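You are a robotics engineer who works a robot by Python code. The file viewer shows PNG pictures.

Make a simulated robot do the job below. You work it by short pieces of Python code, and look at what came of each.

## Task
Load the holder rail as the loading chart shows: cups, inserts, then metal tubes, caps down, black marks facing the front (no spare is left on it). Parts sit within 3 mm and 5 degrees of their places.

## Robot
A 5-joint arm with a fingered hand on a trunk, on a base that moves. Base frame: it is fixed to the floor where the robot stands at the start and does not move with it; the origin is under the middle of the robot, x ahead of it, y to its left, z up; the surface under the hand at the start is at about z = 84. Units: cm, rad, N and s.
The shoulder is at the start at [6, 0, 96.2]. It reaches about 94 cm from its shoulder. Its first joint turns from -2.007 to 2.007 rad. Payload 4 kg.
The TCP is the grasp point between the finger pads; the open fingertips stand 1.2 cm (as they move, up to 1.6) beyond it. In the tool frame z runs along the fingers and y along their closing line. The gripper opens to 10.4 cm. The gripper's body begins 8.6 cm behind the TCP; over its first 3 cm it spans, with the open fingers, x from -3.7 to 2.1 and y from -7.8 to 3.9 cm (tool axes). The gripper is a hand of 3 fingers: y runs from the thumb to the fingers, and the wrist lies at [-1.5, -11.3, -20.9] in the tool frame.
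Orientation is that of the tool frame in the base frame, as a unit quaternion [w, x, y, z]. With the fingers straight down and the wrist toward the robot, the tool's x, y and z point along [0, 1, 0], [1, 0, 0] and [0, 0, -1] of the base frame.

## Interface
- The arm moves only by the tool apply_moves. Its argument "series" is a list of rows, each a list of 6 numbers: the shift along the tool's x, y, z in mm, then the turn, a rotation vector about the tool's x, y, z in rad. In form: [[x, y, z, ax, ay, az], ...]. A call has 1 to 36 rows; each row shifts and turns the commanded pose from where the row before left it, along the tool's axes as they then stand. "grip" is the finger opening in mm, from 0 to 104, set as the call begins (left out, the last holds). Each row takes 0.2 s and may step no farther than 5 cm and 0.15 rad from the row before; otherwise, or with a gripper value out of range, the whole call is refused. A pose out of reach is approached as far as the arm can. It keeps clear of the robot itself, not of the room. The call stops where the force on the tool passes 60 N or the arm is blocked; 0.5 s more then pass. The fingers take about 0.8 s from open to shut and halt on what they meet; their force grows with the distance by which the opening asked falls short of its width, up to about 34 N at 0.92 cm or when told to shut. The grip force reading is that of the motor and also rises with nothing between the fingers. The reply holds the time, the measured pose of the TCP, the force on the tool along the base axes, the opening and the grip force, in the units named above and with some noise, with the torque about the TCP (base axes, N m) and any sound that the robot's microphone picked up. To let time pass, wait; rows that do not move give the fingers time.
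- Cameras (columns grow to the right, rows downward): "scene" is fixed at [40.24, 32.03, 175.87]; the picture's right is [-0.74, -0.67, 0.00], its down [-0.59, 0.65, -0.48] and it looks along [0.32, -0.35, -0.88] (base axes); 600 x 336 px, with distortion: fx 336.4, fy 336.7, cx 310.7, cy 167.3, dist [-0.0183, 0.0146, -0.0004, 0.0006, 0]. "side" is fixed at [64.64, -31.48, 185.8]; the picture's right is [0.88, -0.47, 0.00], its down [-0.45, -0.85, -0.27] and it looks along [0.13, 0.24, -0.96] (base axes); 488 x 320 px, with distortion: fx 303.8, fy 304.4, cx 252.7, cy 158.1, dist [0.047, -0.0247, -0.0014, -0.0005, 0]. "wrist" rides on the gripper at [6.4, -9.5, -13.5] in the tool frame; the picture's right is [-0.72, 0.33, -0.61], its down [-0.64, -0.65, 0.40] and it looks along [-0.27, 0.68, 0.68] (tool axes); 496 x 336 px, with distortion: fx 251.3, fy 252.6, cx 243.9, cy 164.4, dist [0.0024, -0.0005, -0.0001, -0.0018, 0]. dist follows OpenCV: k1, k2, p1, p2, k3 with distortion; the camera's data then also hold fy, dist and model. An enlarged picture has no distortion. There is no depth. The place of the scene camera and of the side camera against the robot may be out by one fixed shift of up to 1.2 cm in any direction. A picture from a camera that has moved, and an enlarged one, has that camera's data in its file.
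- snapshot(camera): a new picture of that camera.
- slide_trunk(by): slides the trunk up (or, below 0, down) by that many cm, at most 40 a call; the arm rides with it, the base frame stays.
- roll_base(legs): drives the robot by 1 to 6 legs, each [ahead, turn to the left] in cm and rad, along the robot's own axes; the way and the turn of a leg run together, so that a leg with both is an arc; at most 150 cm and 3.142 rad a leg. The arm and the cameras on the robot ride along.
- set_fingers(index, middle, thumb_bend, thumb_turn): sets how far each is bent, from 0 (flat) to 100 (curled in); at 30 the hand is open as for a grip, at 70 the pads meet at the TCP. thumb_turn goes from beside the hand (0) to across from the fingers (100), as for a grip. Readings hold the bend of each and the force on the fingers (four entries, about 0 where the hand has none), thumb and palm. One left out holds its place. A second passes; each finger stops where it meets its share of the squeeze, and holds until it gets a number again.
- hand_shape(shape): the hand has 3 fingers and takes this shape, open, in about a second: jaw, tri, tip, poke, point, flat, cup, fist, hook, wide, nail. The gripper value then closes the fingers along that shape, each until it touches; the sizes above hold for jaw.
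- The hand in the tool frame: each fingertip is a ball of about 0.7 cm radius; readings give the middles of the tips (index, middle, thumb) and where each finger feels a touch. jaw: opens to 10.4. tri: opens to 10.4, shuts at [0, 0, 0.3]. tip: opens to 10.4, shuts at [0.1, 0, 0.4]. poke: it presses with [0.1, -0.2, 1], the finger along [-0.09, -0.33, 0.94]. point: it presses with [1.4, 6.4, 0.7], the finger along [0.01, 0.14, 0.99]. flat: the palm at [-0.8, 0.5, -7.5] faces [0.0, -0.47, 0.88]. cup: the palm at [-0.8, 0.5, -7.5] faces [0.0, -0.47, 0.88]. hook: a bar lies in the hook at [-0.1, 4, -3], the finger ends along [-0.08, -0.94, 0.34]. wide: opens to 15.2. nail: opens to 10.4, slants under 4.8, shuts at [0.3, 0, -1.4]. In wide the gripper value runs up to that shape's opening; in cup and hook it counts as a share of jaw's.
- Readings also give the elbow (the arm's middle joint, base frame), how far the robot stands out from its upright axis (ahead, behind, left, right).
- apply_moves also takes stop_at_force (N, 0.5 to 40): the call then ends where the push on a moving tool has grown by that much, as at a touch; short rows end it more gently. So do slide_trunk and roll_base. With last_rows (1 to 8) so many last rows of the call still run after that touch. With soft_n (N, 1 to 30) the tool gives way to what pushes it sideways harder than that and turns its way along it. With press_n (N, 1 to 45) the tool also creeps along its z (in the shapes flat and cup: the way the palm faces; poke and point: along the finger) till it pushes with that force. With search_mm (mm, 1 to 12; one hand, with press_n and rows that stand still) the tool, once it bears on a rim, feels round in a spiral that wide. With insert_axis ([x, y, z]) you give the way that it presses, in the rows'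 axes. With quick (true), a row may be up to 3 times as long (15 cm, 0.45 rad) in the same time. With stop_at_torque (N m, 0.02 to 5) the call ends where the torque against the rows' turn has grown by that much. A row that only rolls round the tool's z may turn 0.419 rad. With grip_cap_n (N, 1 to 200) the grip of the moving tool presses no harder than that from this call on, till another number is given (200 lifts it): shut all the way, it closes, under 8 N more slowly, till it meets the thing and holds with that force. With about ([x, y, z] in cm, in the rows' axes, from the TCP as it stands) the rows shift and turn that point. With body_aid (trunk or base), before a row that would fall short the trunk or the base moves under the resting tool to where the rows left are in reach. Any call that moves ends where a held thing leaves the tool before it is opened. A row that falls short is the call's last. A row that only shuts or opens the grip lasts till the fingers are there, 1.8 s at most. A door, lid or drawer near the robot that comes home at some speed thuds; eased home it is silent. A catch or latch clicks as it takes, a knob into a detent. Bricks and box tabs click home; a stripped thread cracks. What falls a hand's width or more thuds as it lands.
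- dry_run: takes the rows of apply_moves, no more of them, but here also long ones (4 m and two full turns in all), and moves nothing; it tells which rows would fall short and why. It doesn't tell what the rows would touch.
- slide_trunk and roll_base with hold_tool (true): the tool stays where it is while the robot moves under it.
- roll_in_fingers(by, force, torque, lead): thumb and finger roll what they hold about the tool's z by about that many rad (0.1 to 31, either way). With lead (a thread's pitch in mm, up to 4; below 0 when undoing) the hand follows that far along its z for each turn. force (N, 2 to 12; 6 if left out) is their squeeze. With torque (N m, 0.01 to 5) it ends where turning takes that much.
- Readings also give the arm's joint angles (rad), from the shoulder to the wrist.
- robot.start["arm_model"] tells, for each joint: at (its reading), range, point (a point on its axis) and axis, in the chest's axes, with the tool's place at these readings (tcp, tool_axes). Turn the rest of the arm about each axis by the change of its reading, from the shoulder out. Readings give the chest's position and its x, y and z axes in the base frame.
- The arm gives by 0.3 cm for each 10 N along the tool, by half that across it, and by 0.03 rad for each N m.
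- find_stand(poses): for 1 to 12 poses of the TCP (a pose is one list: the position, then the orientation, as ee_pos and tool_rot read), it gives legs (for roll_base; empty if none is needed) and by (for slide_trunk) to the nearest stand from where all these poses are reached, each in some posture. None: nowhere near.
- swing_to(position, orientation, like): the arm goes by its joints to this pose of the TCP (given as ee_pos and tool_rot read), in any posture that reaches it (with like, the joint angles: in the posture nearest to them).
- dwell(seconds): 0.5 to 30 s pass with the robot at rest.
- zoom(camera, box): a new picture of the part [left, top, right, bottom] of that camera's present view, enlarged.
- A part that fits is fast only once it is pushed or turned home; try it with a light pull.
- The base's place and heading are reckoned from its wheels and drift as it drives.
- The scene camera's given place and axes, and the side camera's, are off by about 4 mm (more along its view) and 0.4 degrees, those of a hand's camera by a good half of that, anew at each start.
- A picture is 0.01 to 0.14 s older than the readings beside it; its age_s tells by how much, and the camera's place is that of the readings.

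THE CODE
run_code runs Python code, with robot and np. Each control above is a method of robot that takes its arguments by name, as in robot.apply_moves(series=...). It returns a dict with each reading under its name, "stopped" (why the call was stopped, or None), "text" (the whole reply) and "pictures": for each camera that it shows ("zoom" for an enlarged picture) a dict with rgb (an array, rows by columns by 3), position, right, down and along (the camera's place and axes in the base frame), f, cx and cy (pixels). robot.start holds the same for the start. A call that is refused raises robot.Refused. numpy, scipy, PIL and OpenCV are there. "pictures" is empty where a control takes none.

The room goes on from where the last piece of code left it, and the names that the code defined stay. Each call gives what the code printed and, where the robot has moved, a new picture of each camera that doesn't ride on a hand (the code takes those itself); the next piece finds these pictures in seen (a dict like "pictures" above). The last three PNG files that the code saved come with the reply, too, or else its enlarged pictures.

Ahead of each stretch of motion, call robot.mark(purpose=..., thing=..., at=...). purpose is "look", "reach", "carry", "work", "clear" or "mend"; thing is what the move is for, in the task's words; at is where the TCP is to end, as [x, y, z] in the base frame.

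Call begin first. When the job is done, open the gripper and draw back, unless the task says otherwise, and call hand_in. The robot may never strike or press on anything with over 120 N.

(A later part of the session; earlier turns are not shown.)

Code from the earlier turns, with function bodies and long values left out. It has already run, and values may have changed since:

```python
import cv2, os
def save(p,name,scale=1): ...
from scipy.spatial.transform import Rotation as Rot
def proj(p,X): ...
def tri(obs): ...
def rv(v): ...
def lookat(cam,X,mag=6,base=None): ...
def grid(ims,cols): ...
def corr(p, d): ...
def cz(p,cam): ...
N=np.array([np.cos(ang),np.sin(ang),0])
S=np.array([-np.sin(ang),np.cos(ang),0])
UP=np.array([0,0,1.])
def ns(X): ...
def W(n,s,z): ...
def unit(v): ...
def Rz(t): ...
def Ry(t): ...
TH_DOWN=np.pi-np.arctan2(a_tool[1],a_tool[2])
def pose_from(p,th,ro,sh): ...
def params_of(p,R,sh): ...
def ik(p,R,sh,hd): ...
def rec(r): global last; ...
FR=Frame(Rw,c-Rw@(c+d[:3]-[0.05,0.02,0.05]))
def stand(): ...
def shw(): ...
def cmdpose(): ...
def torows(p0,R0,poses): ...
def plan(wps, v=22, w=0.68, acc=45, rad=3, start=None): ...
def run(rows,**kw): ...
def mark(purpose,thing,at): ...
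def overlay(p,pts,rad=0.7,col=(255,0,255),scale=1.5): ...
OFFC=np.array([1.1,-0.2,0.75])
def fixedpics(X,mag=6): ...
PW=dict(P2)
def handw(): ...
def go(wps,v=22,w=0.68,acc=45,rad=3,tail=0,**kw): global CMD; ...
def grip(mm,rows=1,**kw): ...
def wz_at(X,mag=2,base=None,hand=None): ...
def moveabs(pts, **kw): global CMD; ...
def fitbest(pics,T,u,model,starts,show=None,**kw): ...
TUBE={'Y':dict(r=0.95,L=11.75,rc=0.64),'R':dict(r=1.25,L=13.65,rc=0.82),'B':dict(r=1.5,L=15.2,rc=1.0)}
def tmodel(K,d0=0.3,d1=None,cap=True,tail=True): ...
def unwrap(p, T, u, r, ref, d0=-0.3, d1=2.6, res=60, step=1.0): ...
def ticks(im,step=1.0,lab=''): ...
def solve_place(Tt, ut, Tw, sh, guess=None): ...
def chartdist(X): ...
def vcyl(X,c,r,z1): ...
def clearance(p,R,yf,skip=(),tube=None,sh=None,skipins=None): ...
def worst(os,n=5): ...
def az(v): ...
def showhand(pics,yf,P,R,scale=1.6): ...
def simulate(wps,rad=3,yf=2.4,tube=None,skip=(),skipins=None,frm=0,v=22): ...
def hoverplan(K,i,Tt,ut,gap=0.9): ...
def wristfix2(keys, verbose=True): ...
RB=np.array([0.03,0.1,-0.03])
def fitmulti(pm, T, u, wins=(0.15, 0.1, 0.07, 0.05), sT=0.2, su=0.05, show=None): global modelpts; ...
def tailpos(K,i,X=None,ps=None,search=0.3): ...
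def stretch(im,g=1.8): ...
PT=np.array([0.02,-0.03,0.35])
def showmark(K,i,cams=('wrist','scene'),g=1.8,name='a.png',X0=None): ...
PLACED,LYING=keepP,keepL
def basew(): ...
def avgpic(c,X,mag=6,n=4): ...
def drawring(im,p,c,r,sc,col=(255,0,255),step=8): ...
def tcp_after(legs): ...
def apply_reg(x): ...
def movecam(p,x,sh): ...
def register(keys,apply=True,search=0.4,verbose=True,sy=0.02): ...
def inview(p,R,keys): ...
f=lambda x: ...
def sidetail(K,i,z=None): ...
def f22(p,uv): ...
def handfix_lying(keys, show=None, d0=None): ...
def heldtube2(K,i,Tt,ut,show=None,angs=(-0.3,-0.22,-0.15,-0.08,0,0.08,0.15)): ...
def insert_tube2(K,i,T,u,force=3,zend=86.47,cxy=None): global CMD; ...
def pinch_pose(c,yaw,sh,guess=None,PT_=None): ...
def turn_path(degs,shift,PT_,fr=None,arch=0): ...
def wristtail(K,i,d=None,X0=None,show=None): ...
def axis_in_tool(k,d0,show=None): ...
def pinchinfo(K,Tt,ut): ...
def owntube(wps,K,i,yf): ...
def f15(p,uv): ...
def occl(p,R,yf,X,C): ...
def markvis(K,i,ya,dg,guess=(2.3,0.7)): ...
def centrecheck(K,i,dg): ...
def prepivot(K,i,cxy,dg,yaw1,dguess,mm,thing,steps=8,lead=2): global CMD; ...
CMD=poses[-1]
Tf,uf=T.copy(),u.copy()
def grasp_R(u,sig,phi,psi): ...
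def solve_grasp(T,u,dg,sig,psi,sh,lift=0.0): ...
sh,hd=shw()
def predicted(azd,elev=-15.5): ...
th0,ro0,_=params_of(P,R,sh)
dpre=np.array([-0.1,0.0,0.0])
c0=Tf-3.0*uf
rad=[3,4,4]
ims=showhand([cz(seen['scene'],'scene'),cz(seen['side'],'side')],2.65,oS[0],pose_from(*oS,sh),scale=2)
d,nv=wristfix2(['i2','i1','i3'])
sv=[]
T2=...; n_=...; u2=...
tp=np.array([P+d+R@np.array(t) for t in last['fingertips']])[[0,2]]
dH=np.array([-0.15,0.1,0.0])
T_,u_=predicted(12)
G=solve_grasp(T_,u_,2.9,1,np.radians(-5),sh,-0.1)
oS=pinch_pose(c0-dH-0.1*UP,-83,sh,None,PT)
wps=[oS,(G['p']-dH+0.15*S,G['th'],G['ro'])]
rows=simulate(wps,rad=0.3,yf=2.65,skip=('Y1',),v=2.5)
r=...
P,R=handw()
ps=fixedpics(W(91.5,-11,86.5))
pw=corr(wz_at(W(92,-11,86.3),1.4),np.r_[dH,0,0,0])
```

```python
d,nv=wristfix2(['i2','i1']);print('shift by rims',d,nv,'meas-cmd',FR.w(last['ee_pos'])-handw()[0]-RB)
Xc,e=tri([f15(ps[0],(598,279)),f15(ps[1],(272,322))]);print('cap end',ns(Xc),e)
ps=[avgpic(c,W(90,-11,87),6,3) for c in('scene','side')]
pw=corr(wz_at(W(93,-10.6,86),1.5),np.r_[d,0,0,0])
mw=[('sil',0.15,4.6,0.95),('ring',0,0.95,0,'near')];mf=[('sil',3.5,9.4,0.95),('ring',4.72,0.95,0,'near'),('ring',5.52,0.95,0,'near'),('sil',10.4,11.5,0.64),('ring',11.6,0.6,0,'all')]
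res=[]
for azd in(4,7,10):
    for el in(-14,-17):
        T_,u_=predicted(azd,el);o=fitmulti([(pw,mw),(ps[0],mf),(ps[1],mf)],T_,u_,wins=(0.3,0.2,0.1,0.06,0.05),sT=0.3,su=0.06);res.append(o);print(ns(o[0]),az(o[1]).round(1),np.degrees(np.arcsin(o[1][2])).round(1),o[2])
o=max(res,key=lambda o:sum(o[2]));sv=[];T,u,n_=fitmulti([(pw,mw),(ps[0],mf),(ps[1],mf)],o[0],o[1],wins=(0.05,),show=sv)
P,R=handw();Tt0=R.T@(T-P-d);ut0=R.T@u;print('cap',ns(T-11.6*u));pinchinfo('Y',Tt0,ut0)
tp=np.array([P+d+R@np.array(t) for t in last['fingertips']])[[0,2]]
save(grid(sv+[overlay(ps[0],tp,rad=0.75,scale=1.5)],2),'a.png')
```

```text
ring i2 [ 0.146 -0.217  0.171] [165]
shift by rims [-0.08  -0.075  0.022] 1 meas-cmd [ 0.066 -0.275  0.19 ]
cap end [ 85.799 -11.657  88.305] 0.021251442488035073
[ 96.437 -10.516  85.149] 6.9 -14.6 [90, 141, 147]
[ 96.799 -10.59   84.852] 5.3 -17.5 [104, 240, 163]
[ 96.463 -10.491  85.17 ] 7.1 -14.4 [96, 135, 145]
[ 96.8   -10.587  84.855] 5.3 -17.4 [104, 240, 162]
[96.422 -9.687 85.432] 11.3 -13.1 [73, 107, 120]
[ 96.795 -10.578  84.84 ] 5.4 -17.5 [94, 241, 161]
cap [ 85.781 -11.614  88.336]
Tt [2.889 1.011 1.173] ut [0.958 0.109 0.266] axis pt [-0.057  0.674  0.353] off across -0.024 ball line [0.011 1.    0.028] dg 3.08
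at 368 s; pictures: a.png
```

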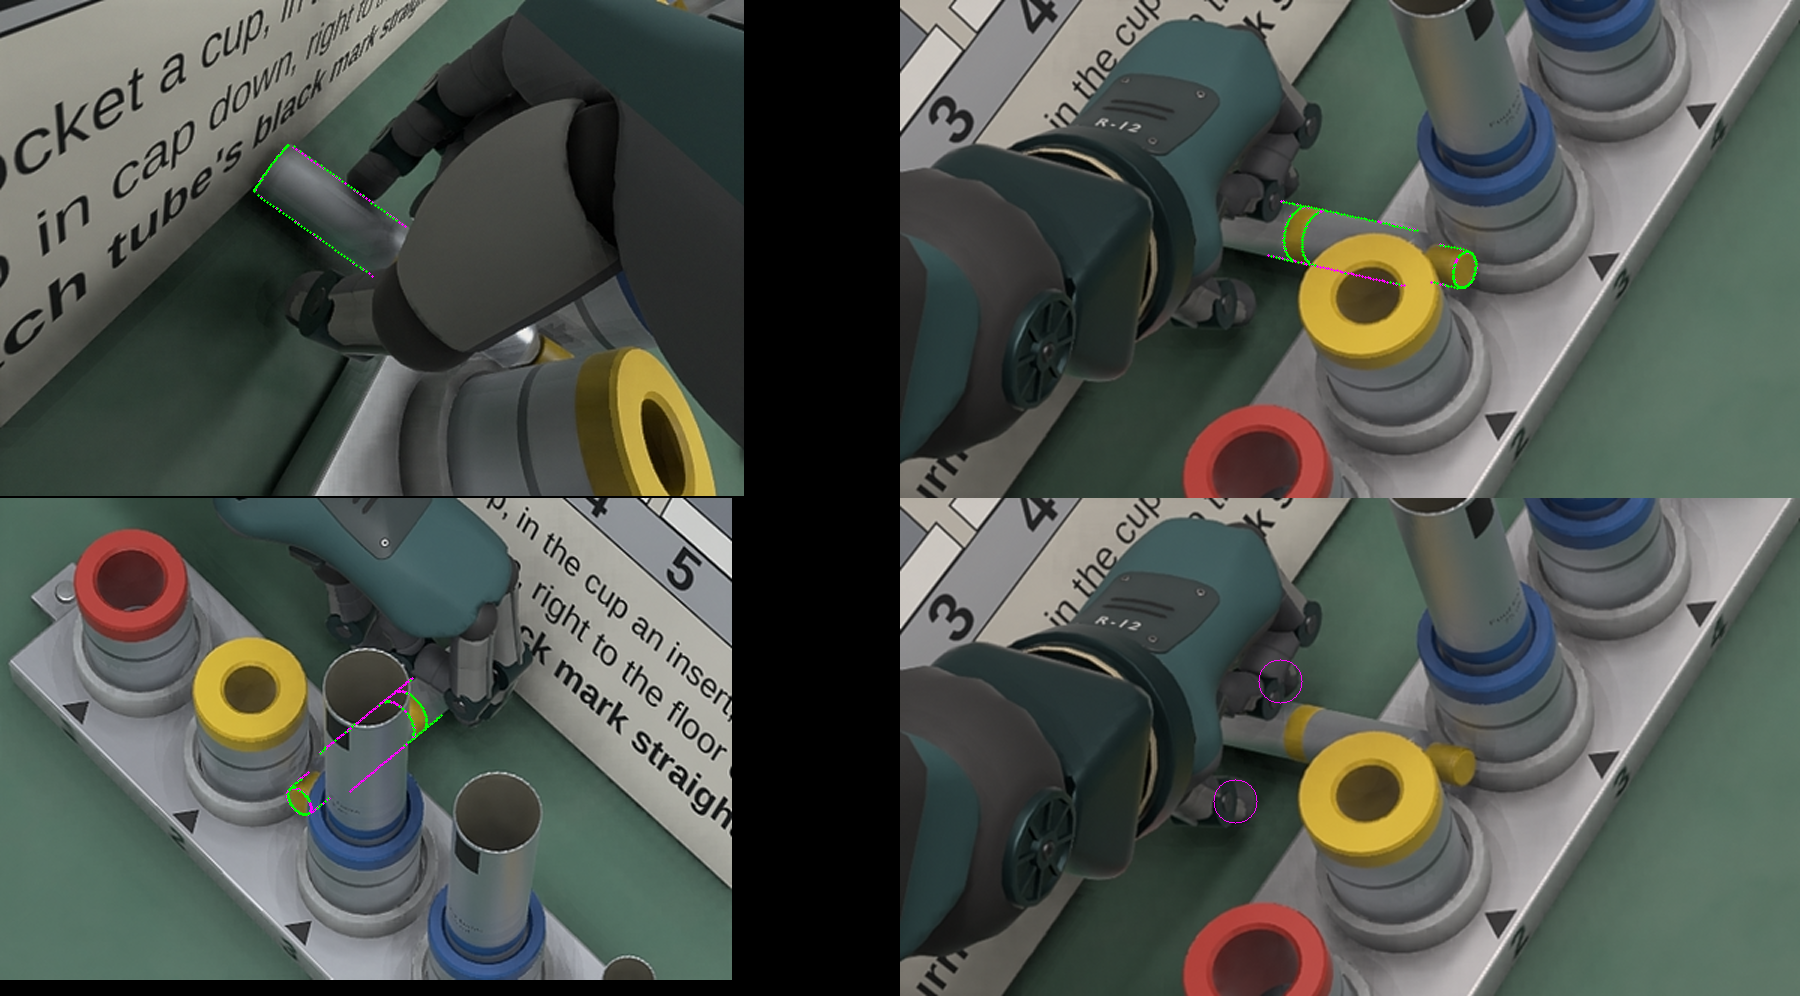

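```python
P,R=handw();r=moveabs([P-0.12*UP+0.15*R[:,1]]*7,grip=0,grip_cap_n=4.5);print(last['fingertips'])
def fit_fallen(T,u):
    d,nv=wristfix2(['i2','i1'],verbose=False);ps=[avgpic(c,W(90,-11,87),6,2) for c in('scene','side')];pw=corr(wz_at(W(93,-10.3,86),1.5),np.r_[d,0,0,0]);res=[]
    for a in(0,0.05,0.1,0.14):
        u_=Rz(a)@u;c=T-11*u;res.append(fitmulti([(pw,mw),(ps[0],mf),(ps[1],mf)],c+11*u_,u_,wins=(0.3,0.2,0.1,0.06,0.05),sT=0.3,su=0.06))
    o=max(res,key=lambda o:sum(o[2]));sv=[];T,u,n_=fitmulti([(pw,mw),(ps[0],mf),(ps[1],mf)],o[0],o[1],wins=(0.05,),show=sv)
    P,R=handw();Tt=R.T@(T-P-d);ut=R.T@u;print('d',d,'tail',ns(T),'cap',ns(T-11.6*u),az(u).round(1),n_);pinchinfo('Y',Tt,ut);save(grid(sv,2),'a.png');return T,u,Tt,ut
T,u,Tt,ut=fit_fallen(T,u)
```

```text
t 370.2 world [93.383 14.846 86.006] F [-0.6, 0.0, 0.5] T [-0.04, 0.01, -0.01] w 1.34 gf 4.0 ff [3.8, 0.1, 0.0, 0.0, 4.0, 0.1] stop None chestz 109.24
   > mean force: [-0.07, 0.04, 0.16]
   > touch: [[0.13, 1.05, 0.45], -, [0.06, -0.97, 0.32]]
   > joints allow a turn about the tool's z of: [0.0, 0.0]
[[0.11, 1.52, 0.42], [-0.84, -0.45, -5.5], [0.06, -1.56, 0.39]]
d [-0.055 -0.047 -0.024] tail [96.719 -9.897 84.87 ] cap [ 85.847 -11.958  88.35 ] 10.7 [84, 246, 150]
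Tt [2.927 0.199 0.931] ut [0.966 0.02  0.258] axis pt [0.14  0.141 0.186] off across -0.226 ball line [0.016 1.    0.01 ] dg 2.89
at 370 s; pictures: scene, side, a.png
```

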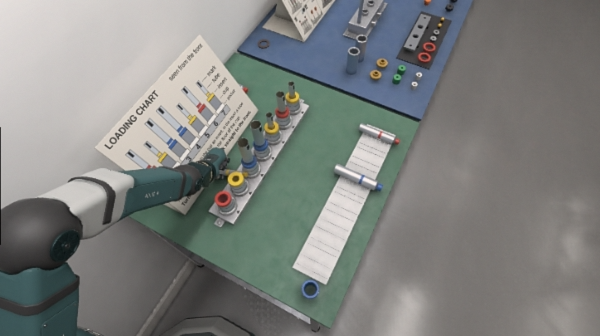

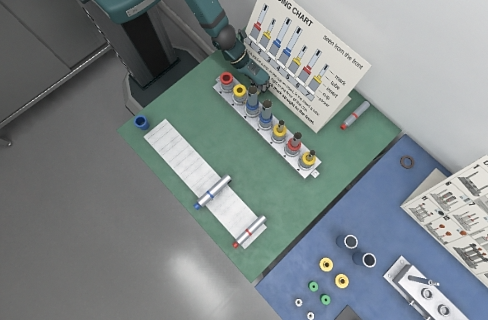

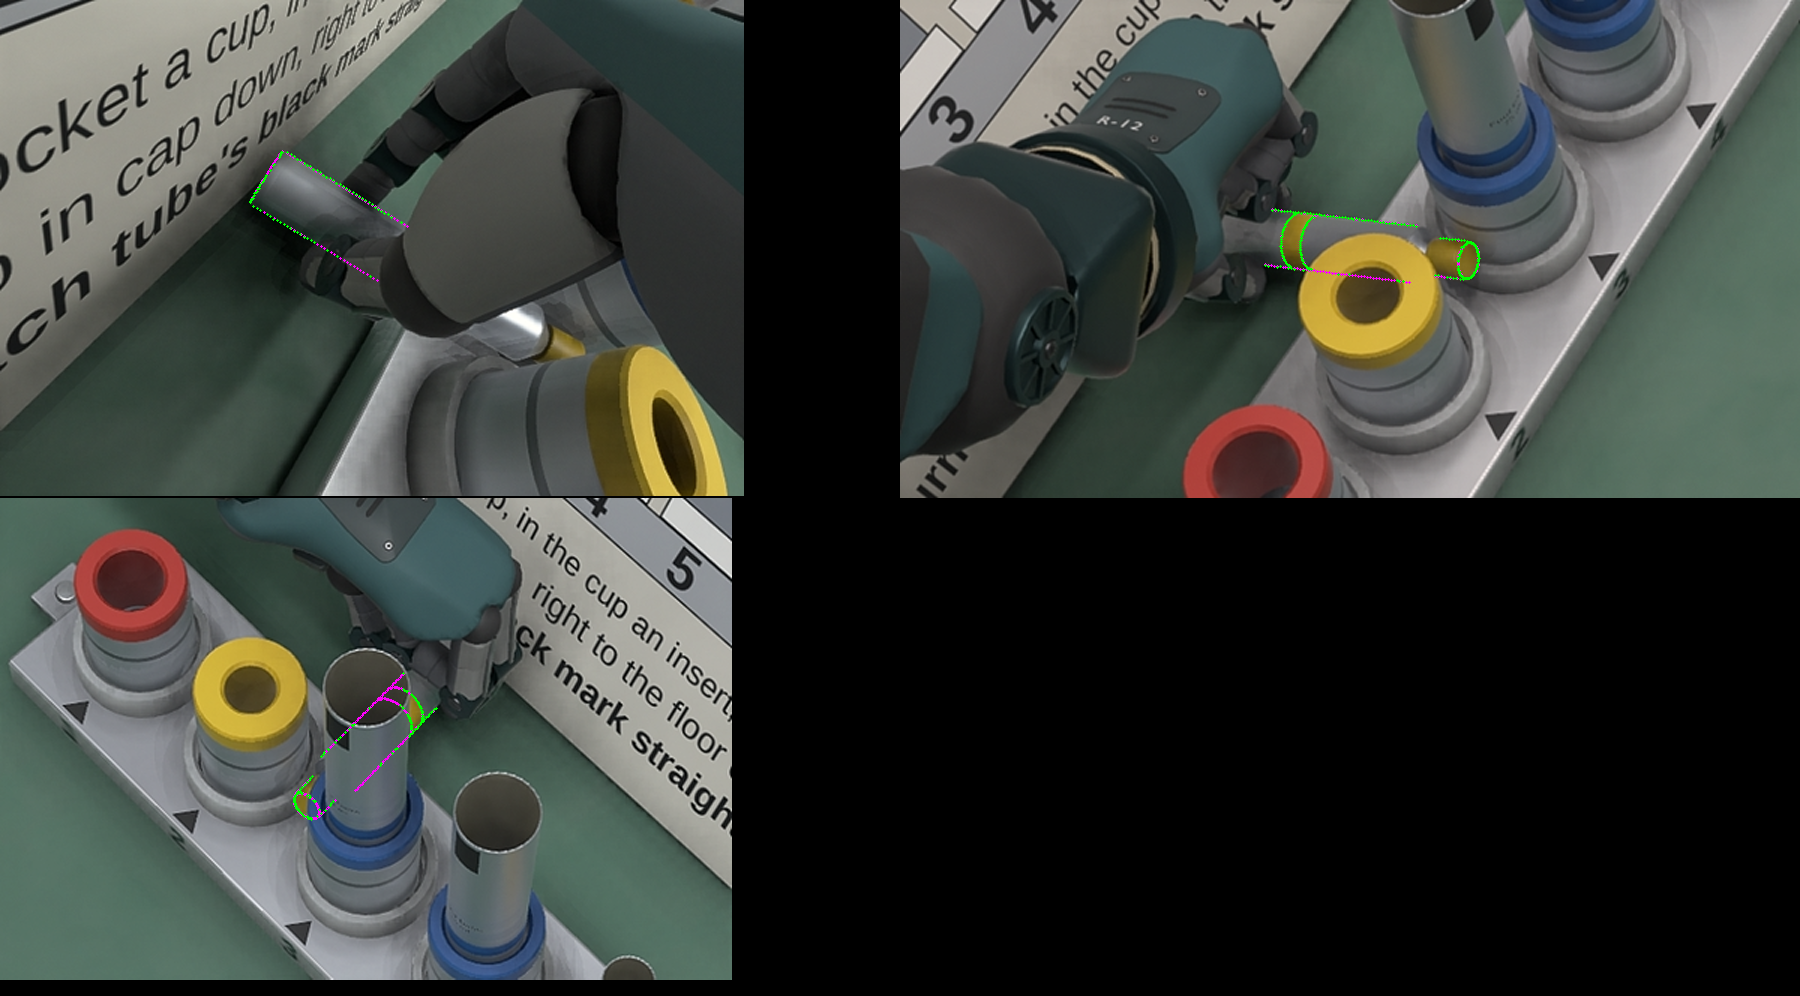

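```python
P,R=handw();th0,ro0,_=params_of(P,R,sh);dH=np.array([-0.055,-0.047,-0.024])
def tubeclear(wps,rad,Tt,ut,v=12):
    rows,poses=plan(wps,rad=rad,start=CMD,v=v);prev=[CMD]+poses;out={}
    ds=np.r_[np.linspace(0,9.4,15),9.8,10.2,10.6,11.0,11.3];rs=np.r_[np.full(15,0.95),0.8,0.64,0.64,0.64,0.64]
    for j,((a,A),(b,B)) in enumerate(zip(prev[:-1],prev[1:])):
        for t in(0.25,0.5,0.75,1):
            Rm=FR.R.T@A@rv(t*Rot.from_matrix(A.T@B).as_rotvec());Y=FR.w(a+t*(b-a))+dH+(Tt-ds[:,None]*ut)@Rm.T
            o={'cup%d'%i:(vcyl(Y,PW['i%d'%i],2.2,92.08)-rs).min() for i in(1,2,3)};o['tube3']=(vcyl(Y,PW['i3'],1.5,101.65)-rs).min();o['chart']=(chartdist(Y[1:])-rs[1:]).min()
            for k_,v_ in o.items():
                if k_ not in out or v_<out[k_][0]: out[k_]=(round(float(v_),2),j)
    print(out)
utd=rv(np.array([0,0.07,0]))@ut;cP=np.array([0.12,0.08,0.25]);Ttd=cP+rv(np.array([0,0.07,0]))@(Tt-cP)
H=hoverplan('Y',2,Ttd,utd,gap=1.0);print(ns(H['p']),H['th'],H['ro'],ik(H['p'],H['R'],sh,hd))
wps=[(P+0.9*UP+0.2*S+0.25*N,th0,ro0),(P+9*UP+1.0*S+4.0*N,th0,ro0),(W(93.5,-4.5,104),2.3,0.45),(W(87.5,-4.5,107),1.9,1.3),(H['p']+2.2*UP,H['th']+0.08,H['ro']-0.06),(H['p'],H['th'],H['ro'])]
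rad=[0.5,4,5,4,1.8]
tubeclear(wps,rad,Tt,ut);tubeclear(wps,rad,Ttd,utd)
rows=simulate(wps,rad=rad,yf=1.6,skip=('Y1',),v=12);print(robot.dry_run(series=rows)['text'][:60])
Pl=solve_place(Ttd,utd,np.r_[PW['p2'][:2],98.05],sh);print([worst([clearance(Pl['p']+dz*UP,Pl['R'],1.6,skip=('Y1',),sh=sh)],3) for dz in(0,1,2)])
```

```text
[ 86.514  -8.01  101.624] 1.4062448440968323 1.670583762453835 (array([-0.004,  0.769,  2.286, -1.649,  1.671]), np.float64(35.6))
{'cup1': (3.57, 22), 'cup2': (0.46, 0), 'cup3': (0.03, 0), 'tube3': (0.73, 0), 'chart': (0.19, 0)}
{'cup1': (4.0, 22), 'cup2': (0.47, 0), 'cup3': (-0.05, 0), 'tube3': (0.65, 0), 'chart': (0.23, 0)}
rows 23 max step 22.4 0.13 {'table': 1.02, 'chart': 2.28, 'ins1': 2.72, 'ins2': 3.15, 'tube3': 3.23, 'ins3': 4.01}
every row is in reach
fingertips at the last pose, as now be
[{'ins1': -0.86, 'table': -0.28, 'ins2': 0.9}, {'ins1': 0.02, 'table': 0.72, 'ins2': 1.69}, {'ins1': 0.97, 'table': 1.72, 'ins2': 2.58}]
at 370 s; pictures: scene, side
```

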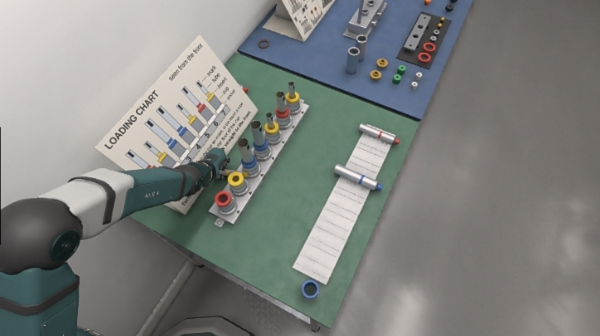

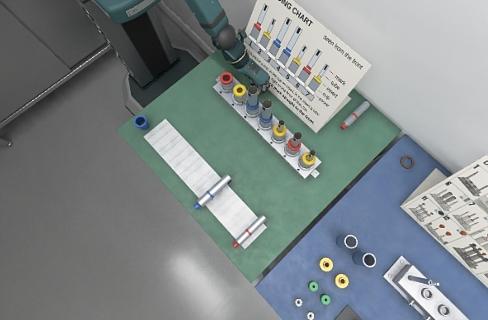

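```python
mark('mend','fallen yellow tube',H['p']-4.6*UP)
r=go(wps,rad=rad,v=12,w=0.6,acc=20)
print(last['fingertips'])
if not r['stopped']:
    LYING.remove('Y1')
    sv=[];T,u,d=heldtube2('Y',2,Tt,ut,show=sv,angs=(-0.04,0,0.04,0.08,0.12,0.18))
    P,R=handw();pinchinfo('Y',R.T@(T-P-d),R.T@u)
    save(grid(sv,2),'a.png')
```

```text
t 375.8 world [ 85.458  15.345 101.886] F [0.2, -0.1, 0.5] T [0.01, -0.02, 0.0] w 1.43 gf 4.4 ff [4.2, 0.0, 0.1, 0.0, 4.1, 0.0] stop None chestz 109.25
   > touch: [[0.05, 1.02, 0.43], -, [0.04, -0.79, 0.3]]
   > joints allow a turn about the tool's z of: [0.0, -0.175]
[[0.11, 1.52, 0.42], [-0.82, -0.31, -5.57], [0.06, -1.39, 0.34]]
   ring i2 [-0.186  0.108  0.051] [212]
   ring i3 [-0.065 -0.042  0.007] [67]
   ring i4 [ 0.074  0.032 -0.028] [8]
   tail tri [ 85.666  14.929 104.857] 0.009
    -0.04 [ 85.712  14.891 104.809] [ 0.096 -0.04   0.995] [153, 165, 181]
    0 [ 85.702  14.881 104.883] [ 0.041 -0.015  0.999] [192, 199, 199]
    0.04 [ 85.684  14.934 104.883] [0.025 0.009 1.   ] [172, 205, 238]
    0.08 [ 85.684  14.934 104.884] [0.025 0.009 1.   ] [175, 204, 241]
    0.12 [ 85.604  14.943 104.929] [-0.018  0.018  1.   ] [181, 185, 175]
    0.18 [ 85.713  14.909 104.957] [-0.08   0.04   0.996] [138, 208, 112]
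  camshift [0.021 0.073 0.313] 1 all [ 85.685  14.932 104.885] [0.025 0.009 1.   ] [170, 209, 240] cap off [-0.203 -0.124  1.209] ut [ 0.979 -0.002  0.205]
Tt [2.841 0.231 0.819] ut [ 0.979 -0.002  0.205] axis pt [0.113 0.236 0.249] off across -0.134 ball line [0.017 0.999 0.027] dg 2.79
at 376 s; pictures: scene, side, a.png
```

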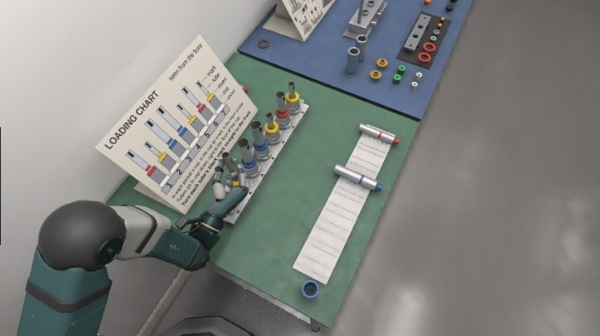

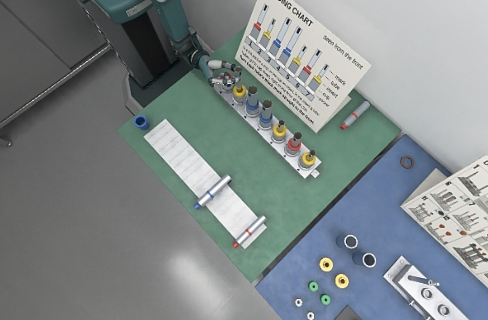

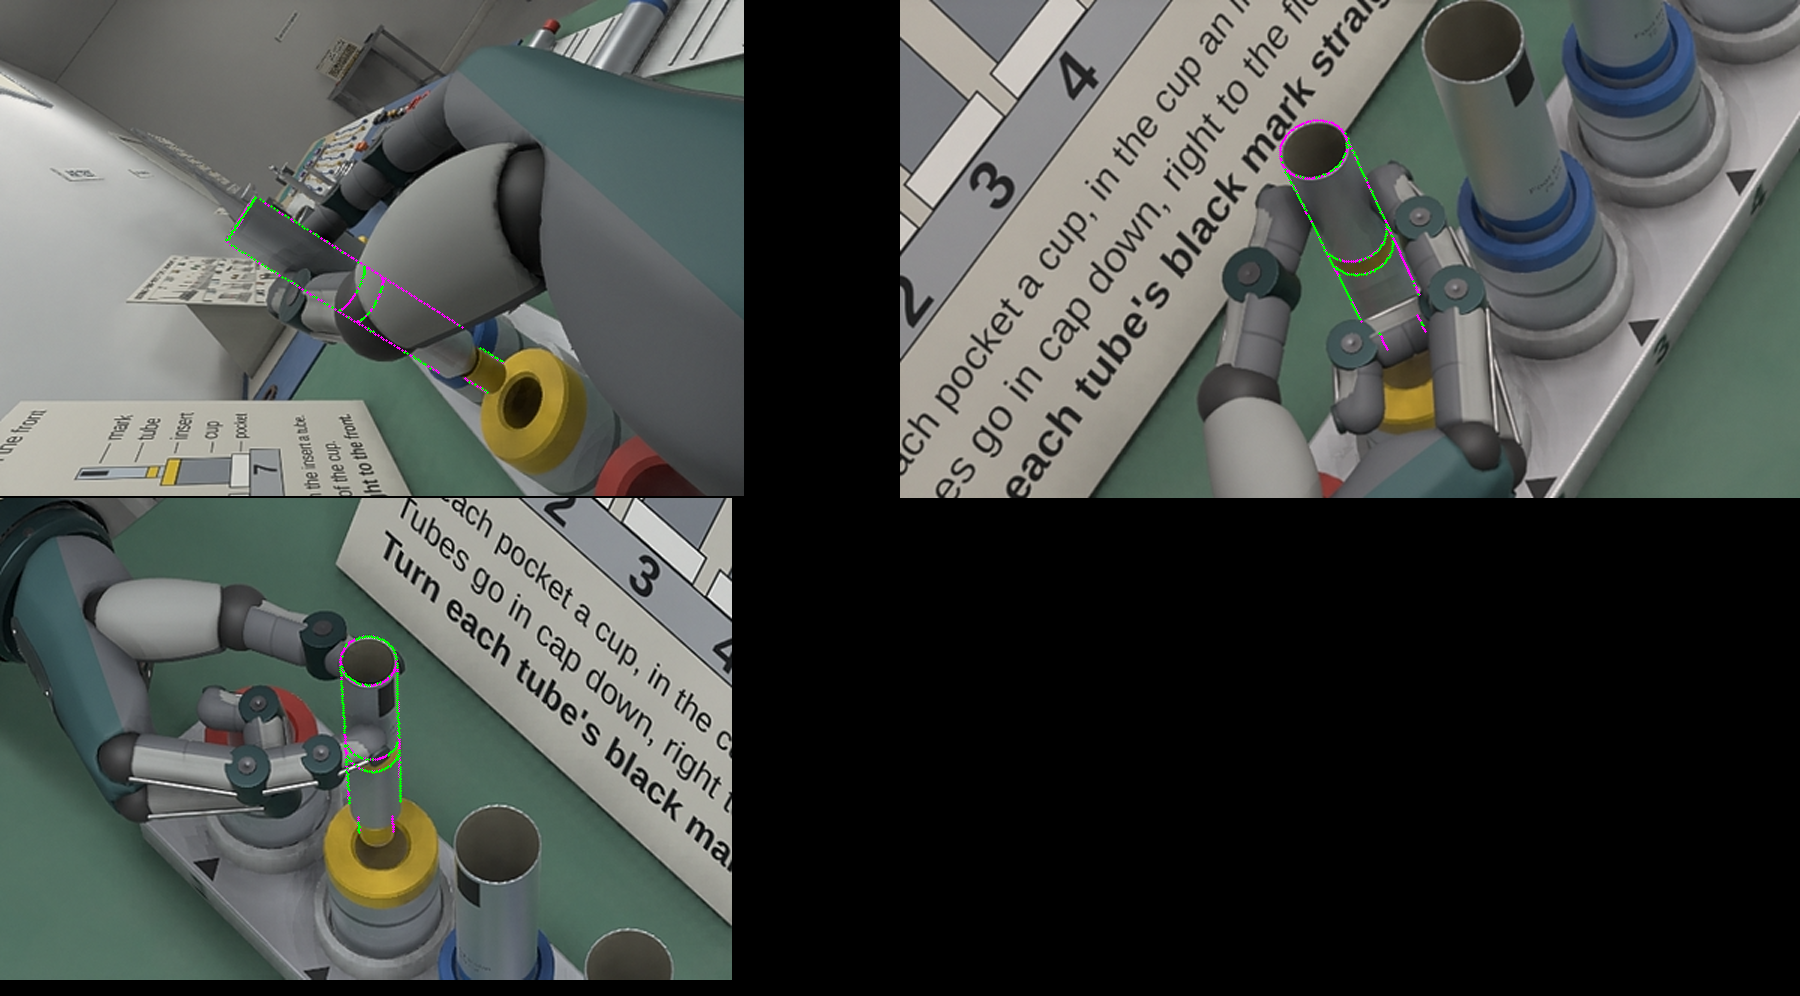

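```python
def tube_to(K,i,T,u,zs,cxy,force=1.8):
    global CMD
    P,R=handw();Tt=R.T@(T-P);ut=R.T@u;L=TUBE[K]['L'];sh,hd=shw();th,ro,_=params_of(P,R,sh);poses=[]
    for z in zs:
        o=solve_place(Tt,ut,np.r_[cxy,z+L],sh,(th,ro));po=FR.o(o['p']);poses.append((po,pose_from(po,o['th'],o['ro'],stand()[0])))
    print(worst([clearance(FR.w(a),FR.R.T@b,TUBE[K]['r']+0.7,sh=sh) for a,b in poses],4))
    r=run(torows(*CMD,poses),stop_at_force=force);CMD=cmdpose() if r['stopped'] else poses[-1];return r
P,R=handw();Ttr=R.T@(T-P-d);utr=R.T@u
r=tube_to('Y',2,T,u,[92.9,92.45],PW['i2'][:2])
sv=[];T,u,d=heldtube2('Y',2,Ttr,utr,show=sv,angs=(-0.02,0,0.02))
Xb=PW['i2']+0.5*UP;pz=[cz(lookat('side',Xb-OFFC,6),'side'),corr(wz_at(Xb,3.5),np.r_[d,0,0,0])];ims=[]
for p in pz:
    im=cv2.resize(p['rgb'],None,fx=2,fy=2,interpolation=cv2.INTER_CUBIC);drawring(im,p,PW['i2'],1.15,2,(0,255,255));drawring(im,p,T-11.6*u,0.64,2);drawring(im,p,T-9.4*u,0.95,2);ims.append(im)
save(grid(ims,2),'a.png')
```

```text
{'tube3': 3.25, 'ins1': 3.5, 'table': 5.47, 'ins2': 5.99}
t 376.7 world [ 85.552  15.151 100.786] F [-0.1, 0.2, 0.5] T [0.01, 0.01, 0.0] w 1.43 gf 4.1 ff [4.1, 0.1, 0.0, 0.0, 4.0, 0.0] stop None chestz 109.25
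   > touch: [[0.17, 0.99, 0.45], -, [0.03, -0.8, 0.25]]
   > joints allow a turn about the tool's z of: [0.0, -0.349]
   ring i2 [-0.061  0.011 -0.166] [200]
   ring i3 [-0.024  0.064 -0.073] [39]
   ring i4 [ 0.012  0.031 -0.059] [1]
   tail tri [ 85.548  14.876 104.017] 0.007
    -0.02 [ 85.539  14.857 103.933] [-0.007 -0.005  1.   ] [184, 281, 249]
    0 [ 85.539  14.857 103.933] [-0.007 -0.005  1.   ] [182, 282, 249]
    0.02 [ 85.538  14.859 103.936] [-0.007 -0.004  1.   ] [183, 282, 245]
  camshift [ 0.051 -0.197  0.16 ] 1 all [ 85.539  14.856 103.933] [-0.007 -0.005  1.   ] [185, 283, 248] cap off [ 0.024 -0.039  0.254] ut [0.979 0.006 0.202]
at 377 s; pictures: scene, side, a.png
```

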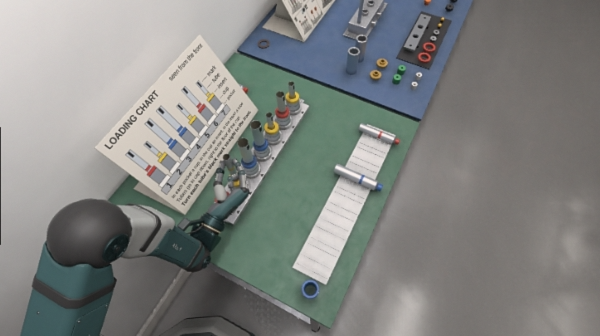

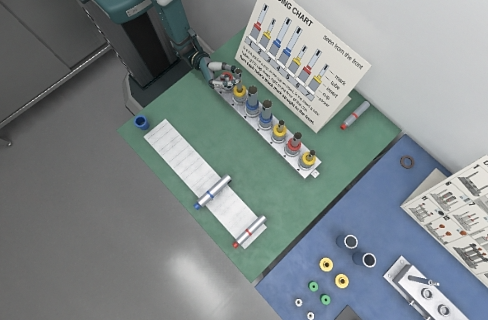

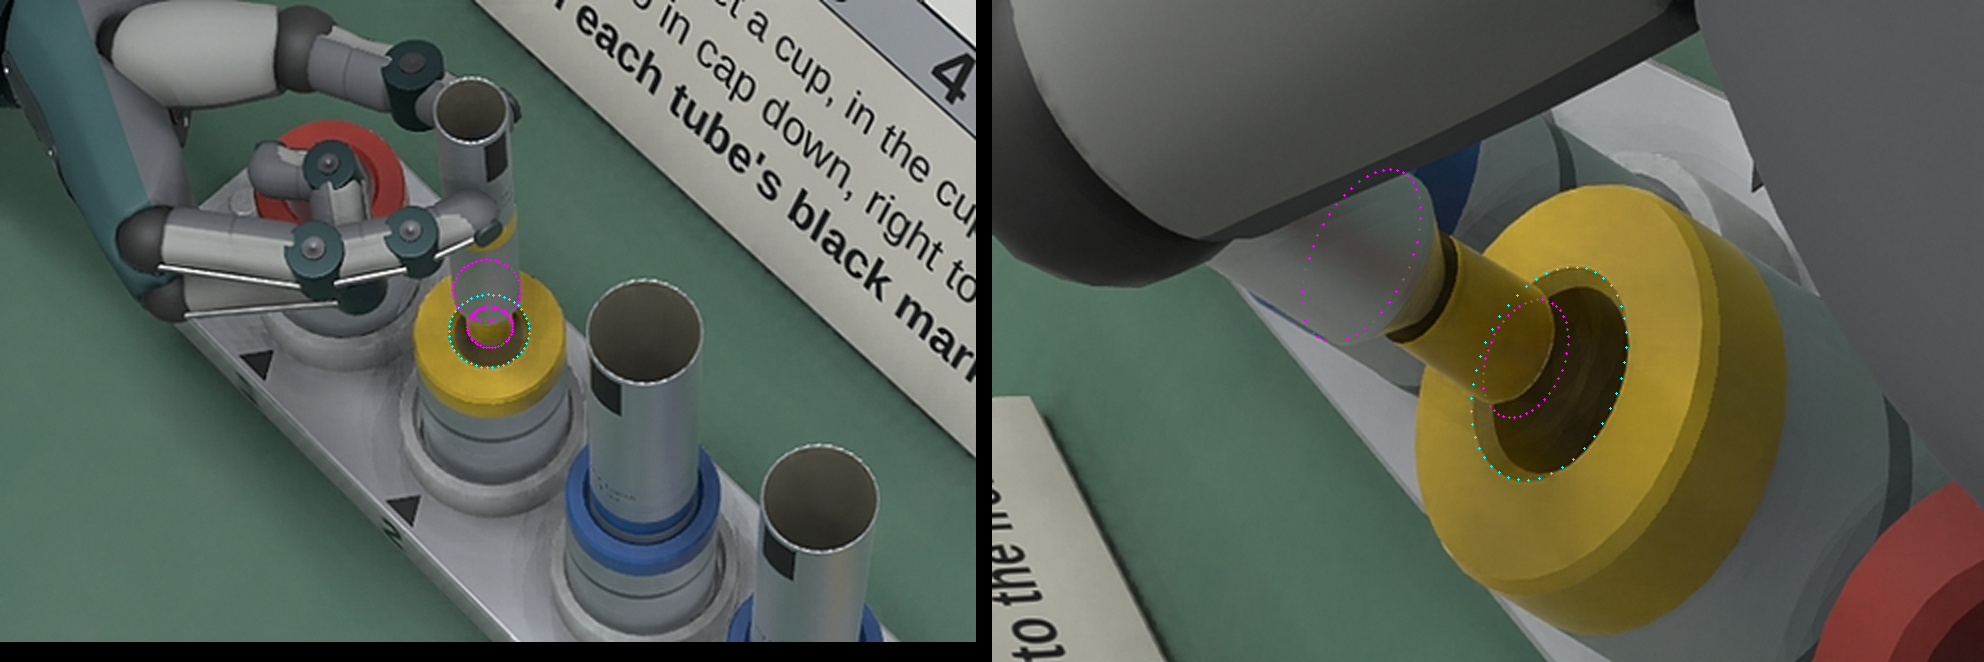

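```python
cxy=0.7*PW['i2'][:2]+0.3*PW['p2'][:2]
r=tube_to('Y',2,T,u,list(np.linspace(92.33,88.1,10)[1:]),cxy,force=2.0)
print(last['fingertips']);Xp=np.r_[cxy,88.1+11.6]
X,n_,ps=tailpos('Y',2,X=Xp,search=0.5);print(X-np.r_[PW['p2'][:2],0],n_)
ps=fixedpics(np.r_[PW['p2'][:2],95.5]+2*S);pw=wz_at(np.r_[PW['p1'][:2],93],1.5)
save(grid([cv2.resize(p['rgb'],None,fx=1.5,fy=1.5) for p in ps+[pw]],2),'a.png')
p=cz(lookat('side',X-2*UP-OFFC,6),'side');im,vis=unwrap(p,X,UP,0.95,-N,d1=4.9,res=50,step=0.25);save(ticks(stretch(im,1.8),0.25,'side'),'b.png')
```

```text
{'ins1': 0.56, 'table': 1.2, 'ins2': 2.09, 'tube3': 3.31}
t 378.9 world [85.561 15.302 96.446] F [0.0, -0.4, -0.4] T [0.0, 0.0, 0.01] w 1.43 gf 4.4 ff [4.1, 0.0, 0.0, 0.0, 4.2, 0.0] stop None chestz 109.24
   > touch: [[0.05, 1.04, 0.39], -, [-0.07, -0.81, 0.21]]
   > joints allow a turn about the tool's z of: [0.0, -0.349]
[[0.11, 1.52, 0.42], [-0.82, -0.31, -5.57], [0.06, -1.39, 0.34]]
[ 0.184  0.042 99.684] 2
at 379 s; pictures: scene, side, a.png, b.png
```

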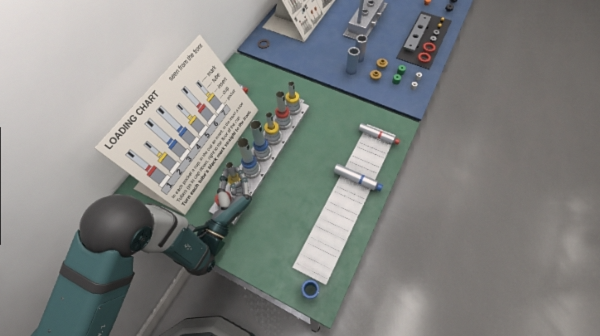

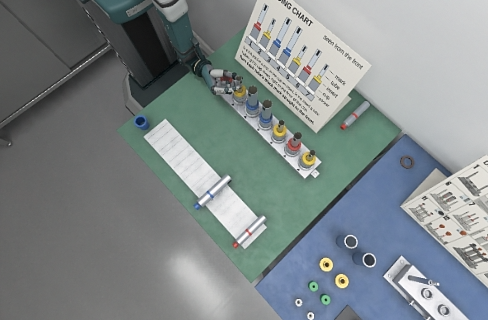

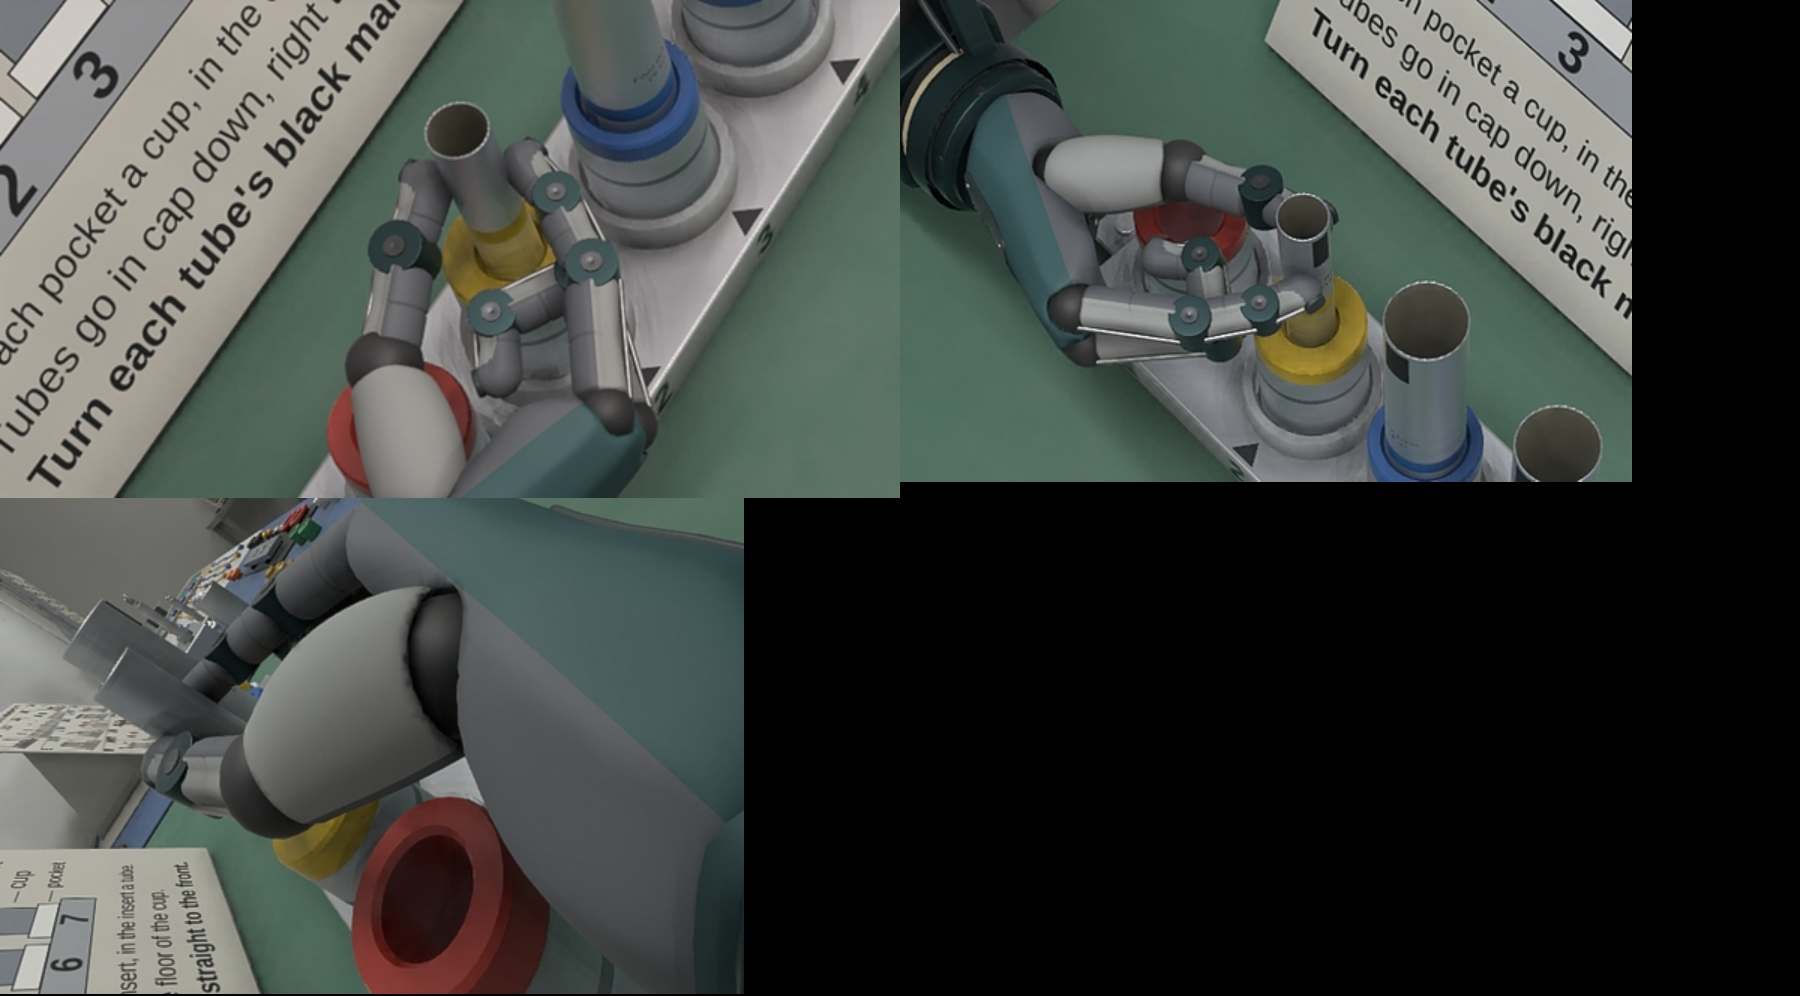

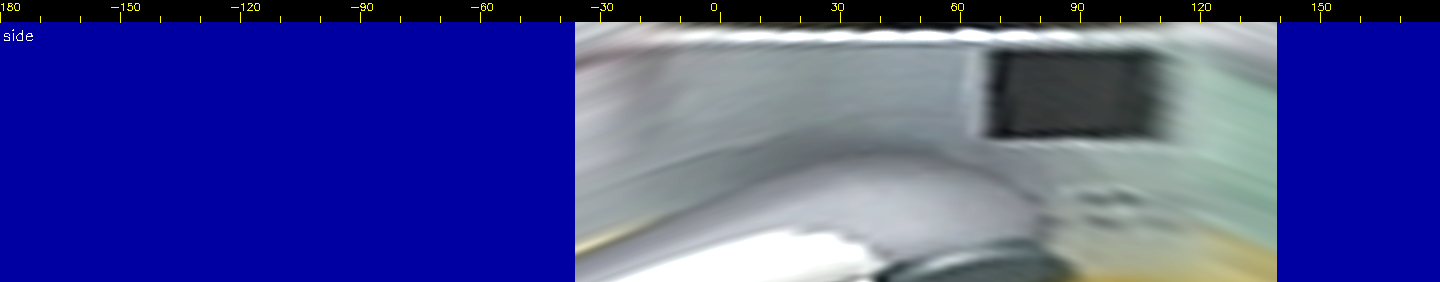

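```python
P,R=handw();dd=X-(P+R@Ttr);print('d',dd)
for nm,u1,u2 in(('idx DIP',(555,190),(360,302)),('idx PIP',(591,260),(290,315)),('idx MCP',(606,408),(168,303)),('mid DIP',(490,312),(301,254)),('mid MCP',(648,425),(182,347)),('thumb IP',(392,245),(362,182))):
    X_,e=tri([f15(ps[0],u1),f15(ps[1],u2)]);print(nm,R.T@(X_-P-dd),round(e,2))
# look along the tool's x: rectify the scene picture on the plane x=0.6
p=avgpic('scene',P+R@np.array([0,1,-4]),6,3);ys=np.arange(-6,7,1/60);zs=np.arange(2,-10,-1/60)
Xg=P+dd+0.5*R[:,0]+ys[None,:,None]*R[:,1]+zs[:,None,None]*R[:,2];uv=proj(p,Xg).astype(np.float32);im=cv2.remap(p['rgb'],uv[...,0],uv[...,1],cv2.INTER_CUBIC).copy()
for y in range(-5,7): cv2.line(im,(int((y+6)*60),0),(int((y+6)*60),720),(255,255,0),1);cv2.putText(im,str(y),(int((y+6)*60),14),0,0.5,(255,0,0),1)
for z in range(-9,2): cv2.line(im,(0,int((2-z)*60)),(780,int((2-z)*60)),(255,255,0),1);cv2.putText(im,str(z),(2,int((2-z)*60)),0,0.5,(255,0,0),1)
save(im,'a.png');print(R.T@unit(p['position']-P))
```

```text
d [0.056 0.002 0.181]
idx DIP [ 0.844  2.539 -0.919] 0.01
idx PIP [ 1.152  3.308 -3.358] 0.01
idx MCP [ 1.496  3.136 -7.951] 0.02
mid DIP [-0.35  -0.042 -3.933] 0.01
mid MCP [-0.66   3.893 -8.089] 0.14
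thumb IP [ 0.754 -2.428 -1.66 ] 0.02
[ 0.941  0.141 -0.308]
at 379 s; pictures: a.png
```

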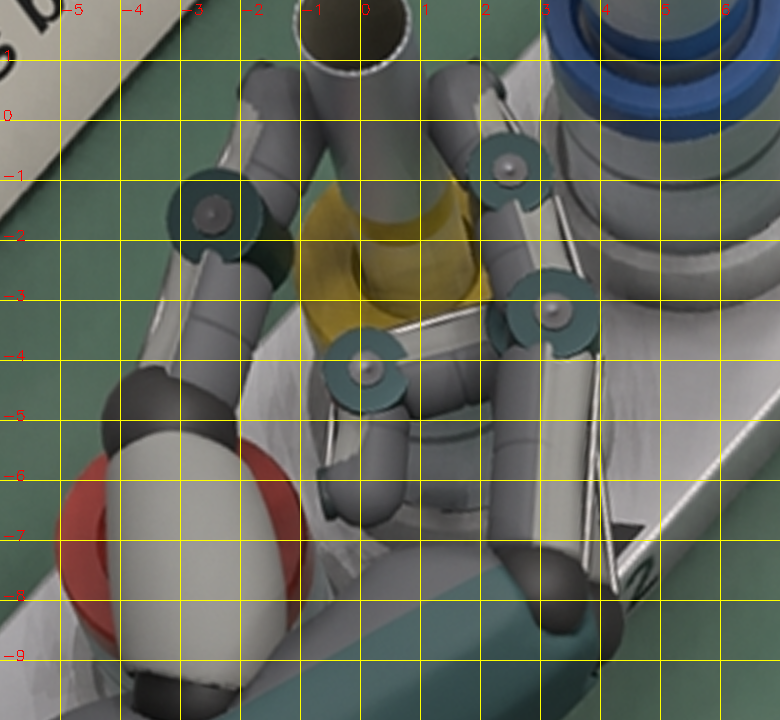

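```python
P,R=handw();mark('carry','yellow tube',P)
r=grip(28,rows=2);PLACED[2]='Y'
X,n_,ps=tailpos('Y',2,search=0.5);print(X-np.r_[PW['p2'][:2],0],n_)
o_,ims=showmark('Y',2,cams=('side',),name='b.png')
P,R=handw();th0,ro0,_=params_of(P,R,sh);dguess=np.array([-0.1,0.0,0.12])
c=np.r_[X[:2],99.6]-dguess;Rd=pose_from(c,TH_DOWN,0,sh);p=c-Rd@np.array([0.05,-0.04,0.36])
wps=[(P+3.6*UP+0.3*S,th0+0.12,ro0-0.12),(p+1.2*UP+0.8*S,2.3,0.75),(p,TH_DOWN,0)]
rows=simulate(wps,rad=[1.5,2],yf=2.15);print(robot.dry_run(series=rows)['text'][:60])
rows=simulate(wps,rad=[1.5,2],yf=2.15,frm=3)
```

```text
t 380.3 world [85.55  15.311 96.486] F [-0.7, -1.0, 0.9] T [0.0, 0.01, 0.01] w 2.73 gf 0.1 ff [0.0, 0.0, 0.1, 0.1, 0.0, 0.0] stop None chestz 109.24
   > mean force: [0.01, 0.13, -0.16]
   > joints allow a turn about the tool's z of: [0.0, -0.349]
[ 0.107  0.031 97.934] 2
   side 2 tail [ 0.091 -0.009 98.064] [0.004 0.008 1.   ] 0.74 centre by edge [(90.8, -1, 0.95, 0.08), (88.9, 1, 0.49, 0.027)]
rows 19 max step 17.8 0.132 {'tube2': -0.05, 'tube3': 0.66, 'ins1': 0.85, 'table': 1.62, 'ins2': 2.34, 'ins3': 5.07}
every row is in reach
fingertips at the last pose, as now be
rows 19 max step 17.8 0.132 {'tube3': 0.66, 'tube2': 0.98, 'ins1': 6.01, 'ins2': 6.62, 'tube4': 6.71, 'ins3': 6.92}
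at 380 s; pictures: scene, side, b.png
```

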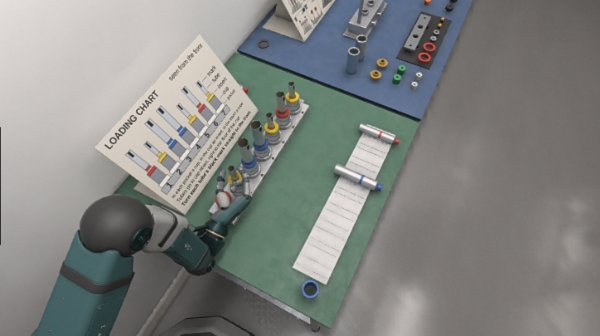

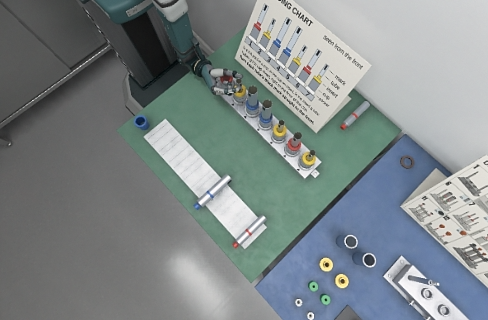

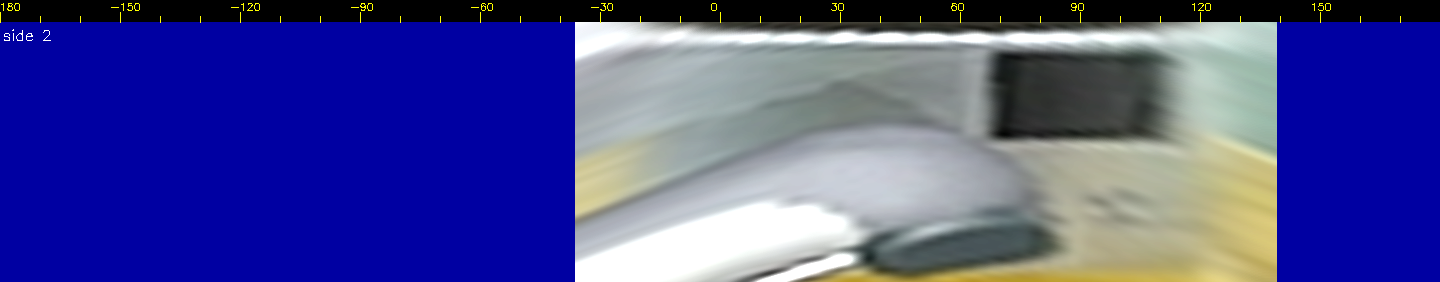

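```python
wps[0]=(P+3.8*UP,th0+0.08,ro0-0.08)
rows=simulate(wps,rad=[1.5,2],yf=2.15,frm=3)
mark('reach','yellow tube in pocket 2',p-2.7*UP)
r=go(wps,rad=[1.5,2],w=0.66)
T,u,q,d,pw=wristtail('Y',2);P,R=handw();ax=R.T@(T+1.55*u-P-d);print('tail',T-np.r_[PW['p2'][:2],0],u,q,'d',d,'axis in tool',ax,FR.w(last['ee_pos'])-P-RB)
tp=np.array([P+d+R@np.array(t) for t in last['fingertips']])[[0,2]]
ps=fixedpics(P-1.5*UP)
save(grid([overlay(p_,tp,rad=0.75,scale=1.5) for p_ in ps+[pw]],2),'a.png')
```

```text
rows 19 max step 23.9 0.132 {'tube3': 0.66, 'tube2': 0.98, 'ins1': 6.09, 'ins2': 6.62, 'tube4': 6.71, 'ins3': 6.92}
t 384.4 world [85.613 14.854 99.946] F [0.4, -0.7, -0.3] T [-0.01, 0.0, 0.02] w 2.73 gf 0.0 ff [0.0, 0.0, 0.0, 0.0, 0.0, 0.0] stop None chestz 109.25
   > joints allow a turn about the tool's z of: [0.0, 0.0]
tail [ 0.06   0.058 98.039] [-0.002 -0.008  1.   ] 0.7013888888888888 d [-0.241 -0.144  0.051] axis in tool [ 0.186 -0.161  0.302] [-0.064 -0.149  0.136]
at 384 s; pictures: scene, side, a.png
```

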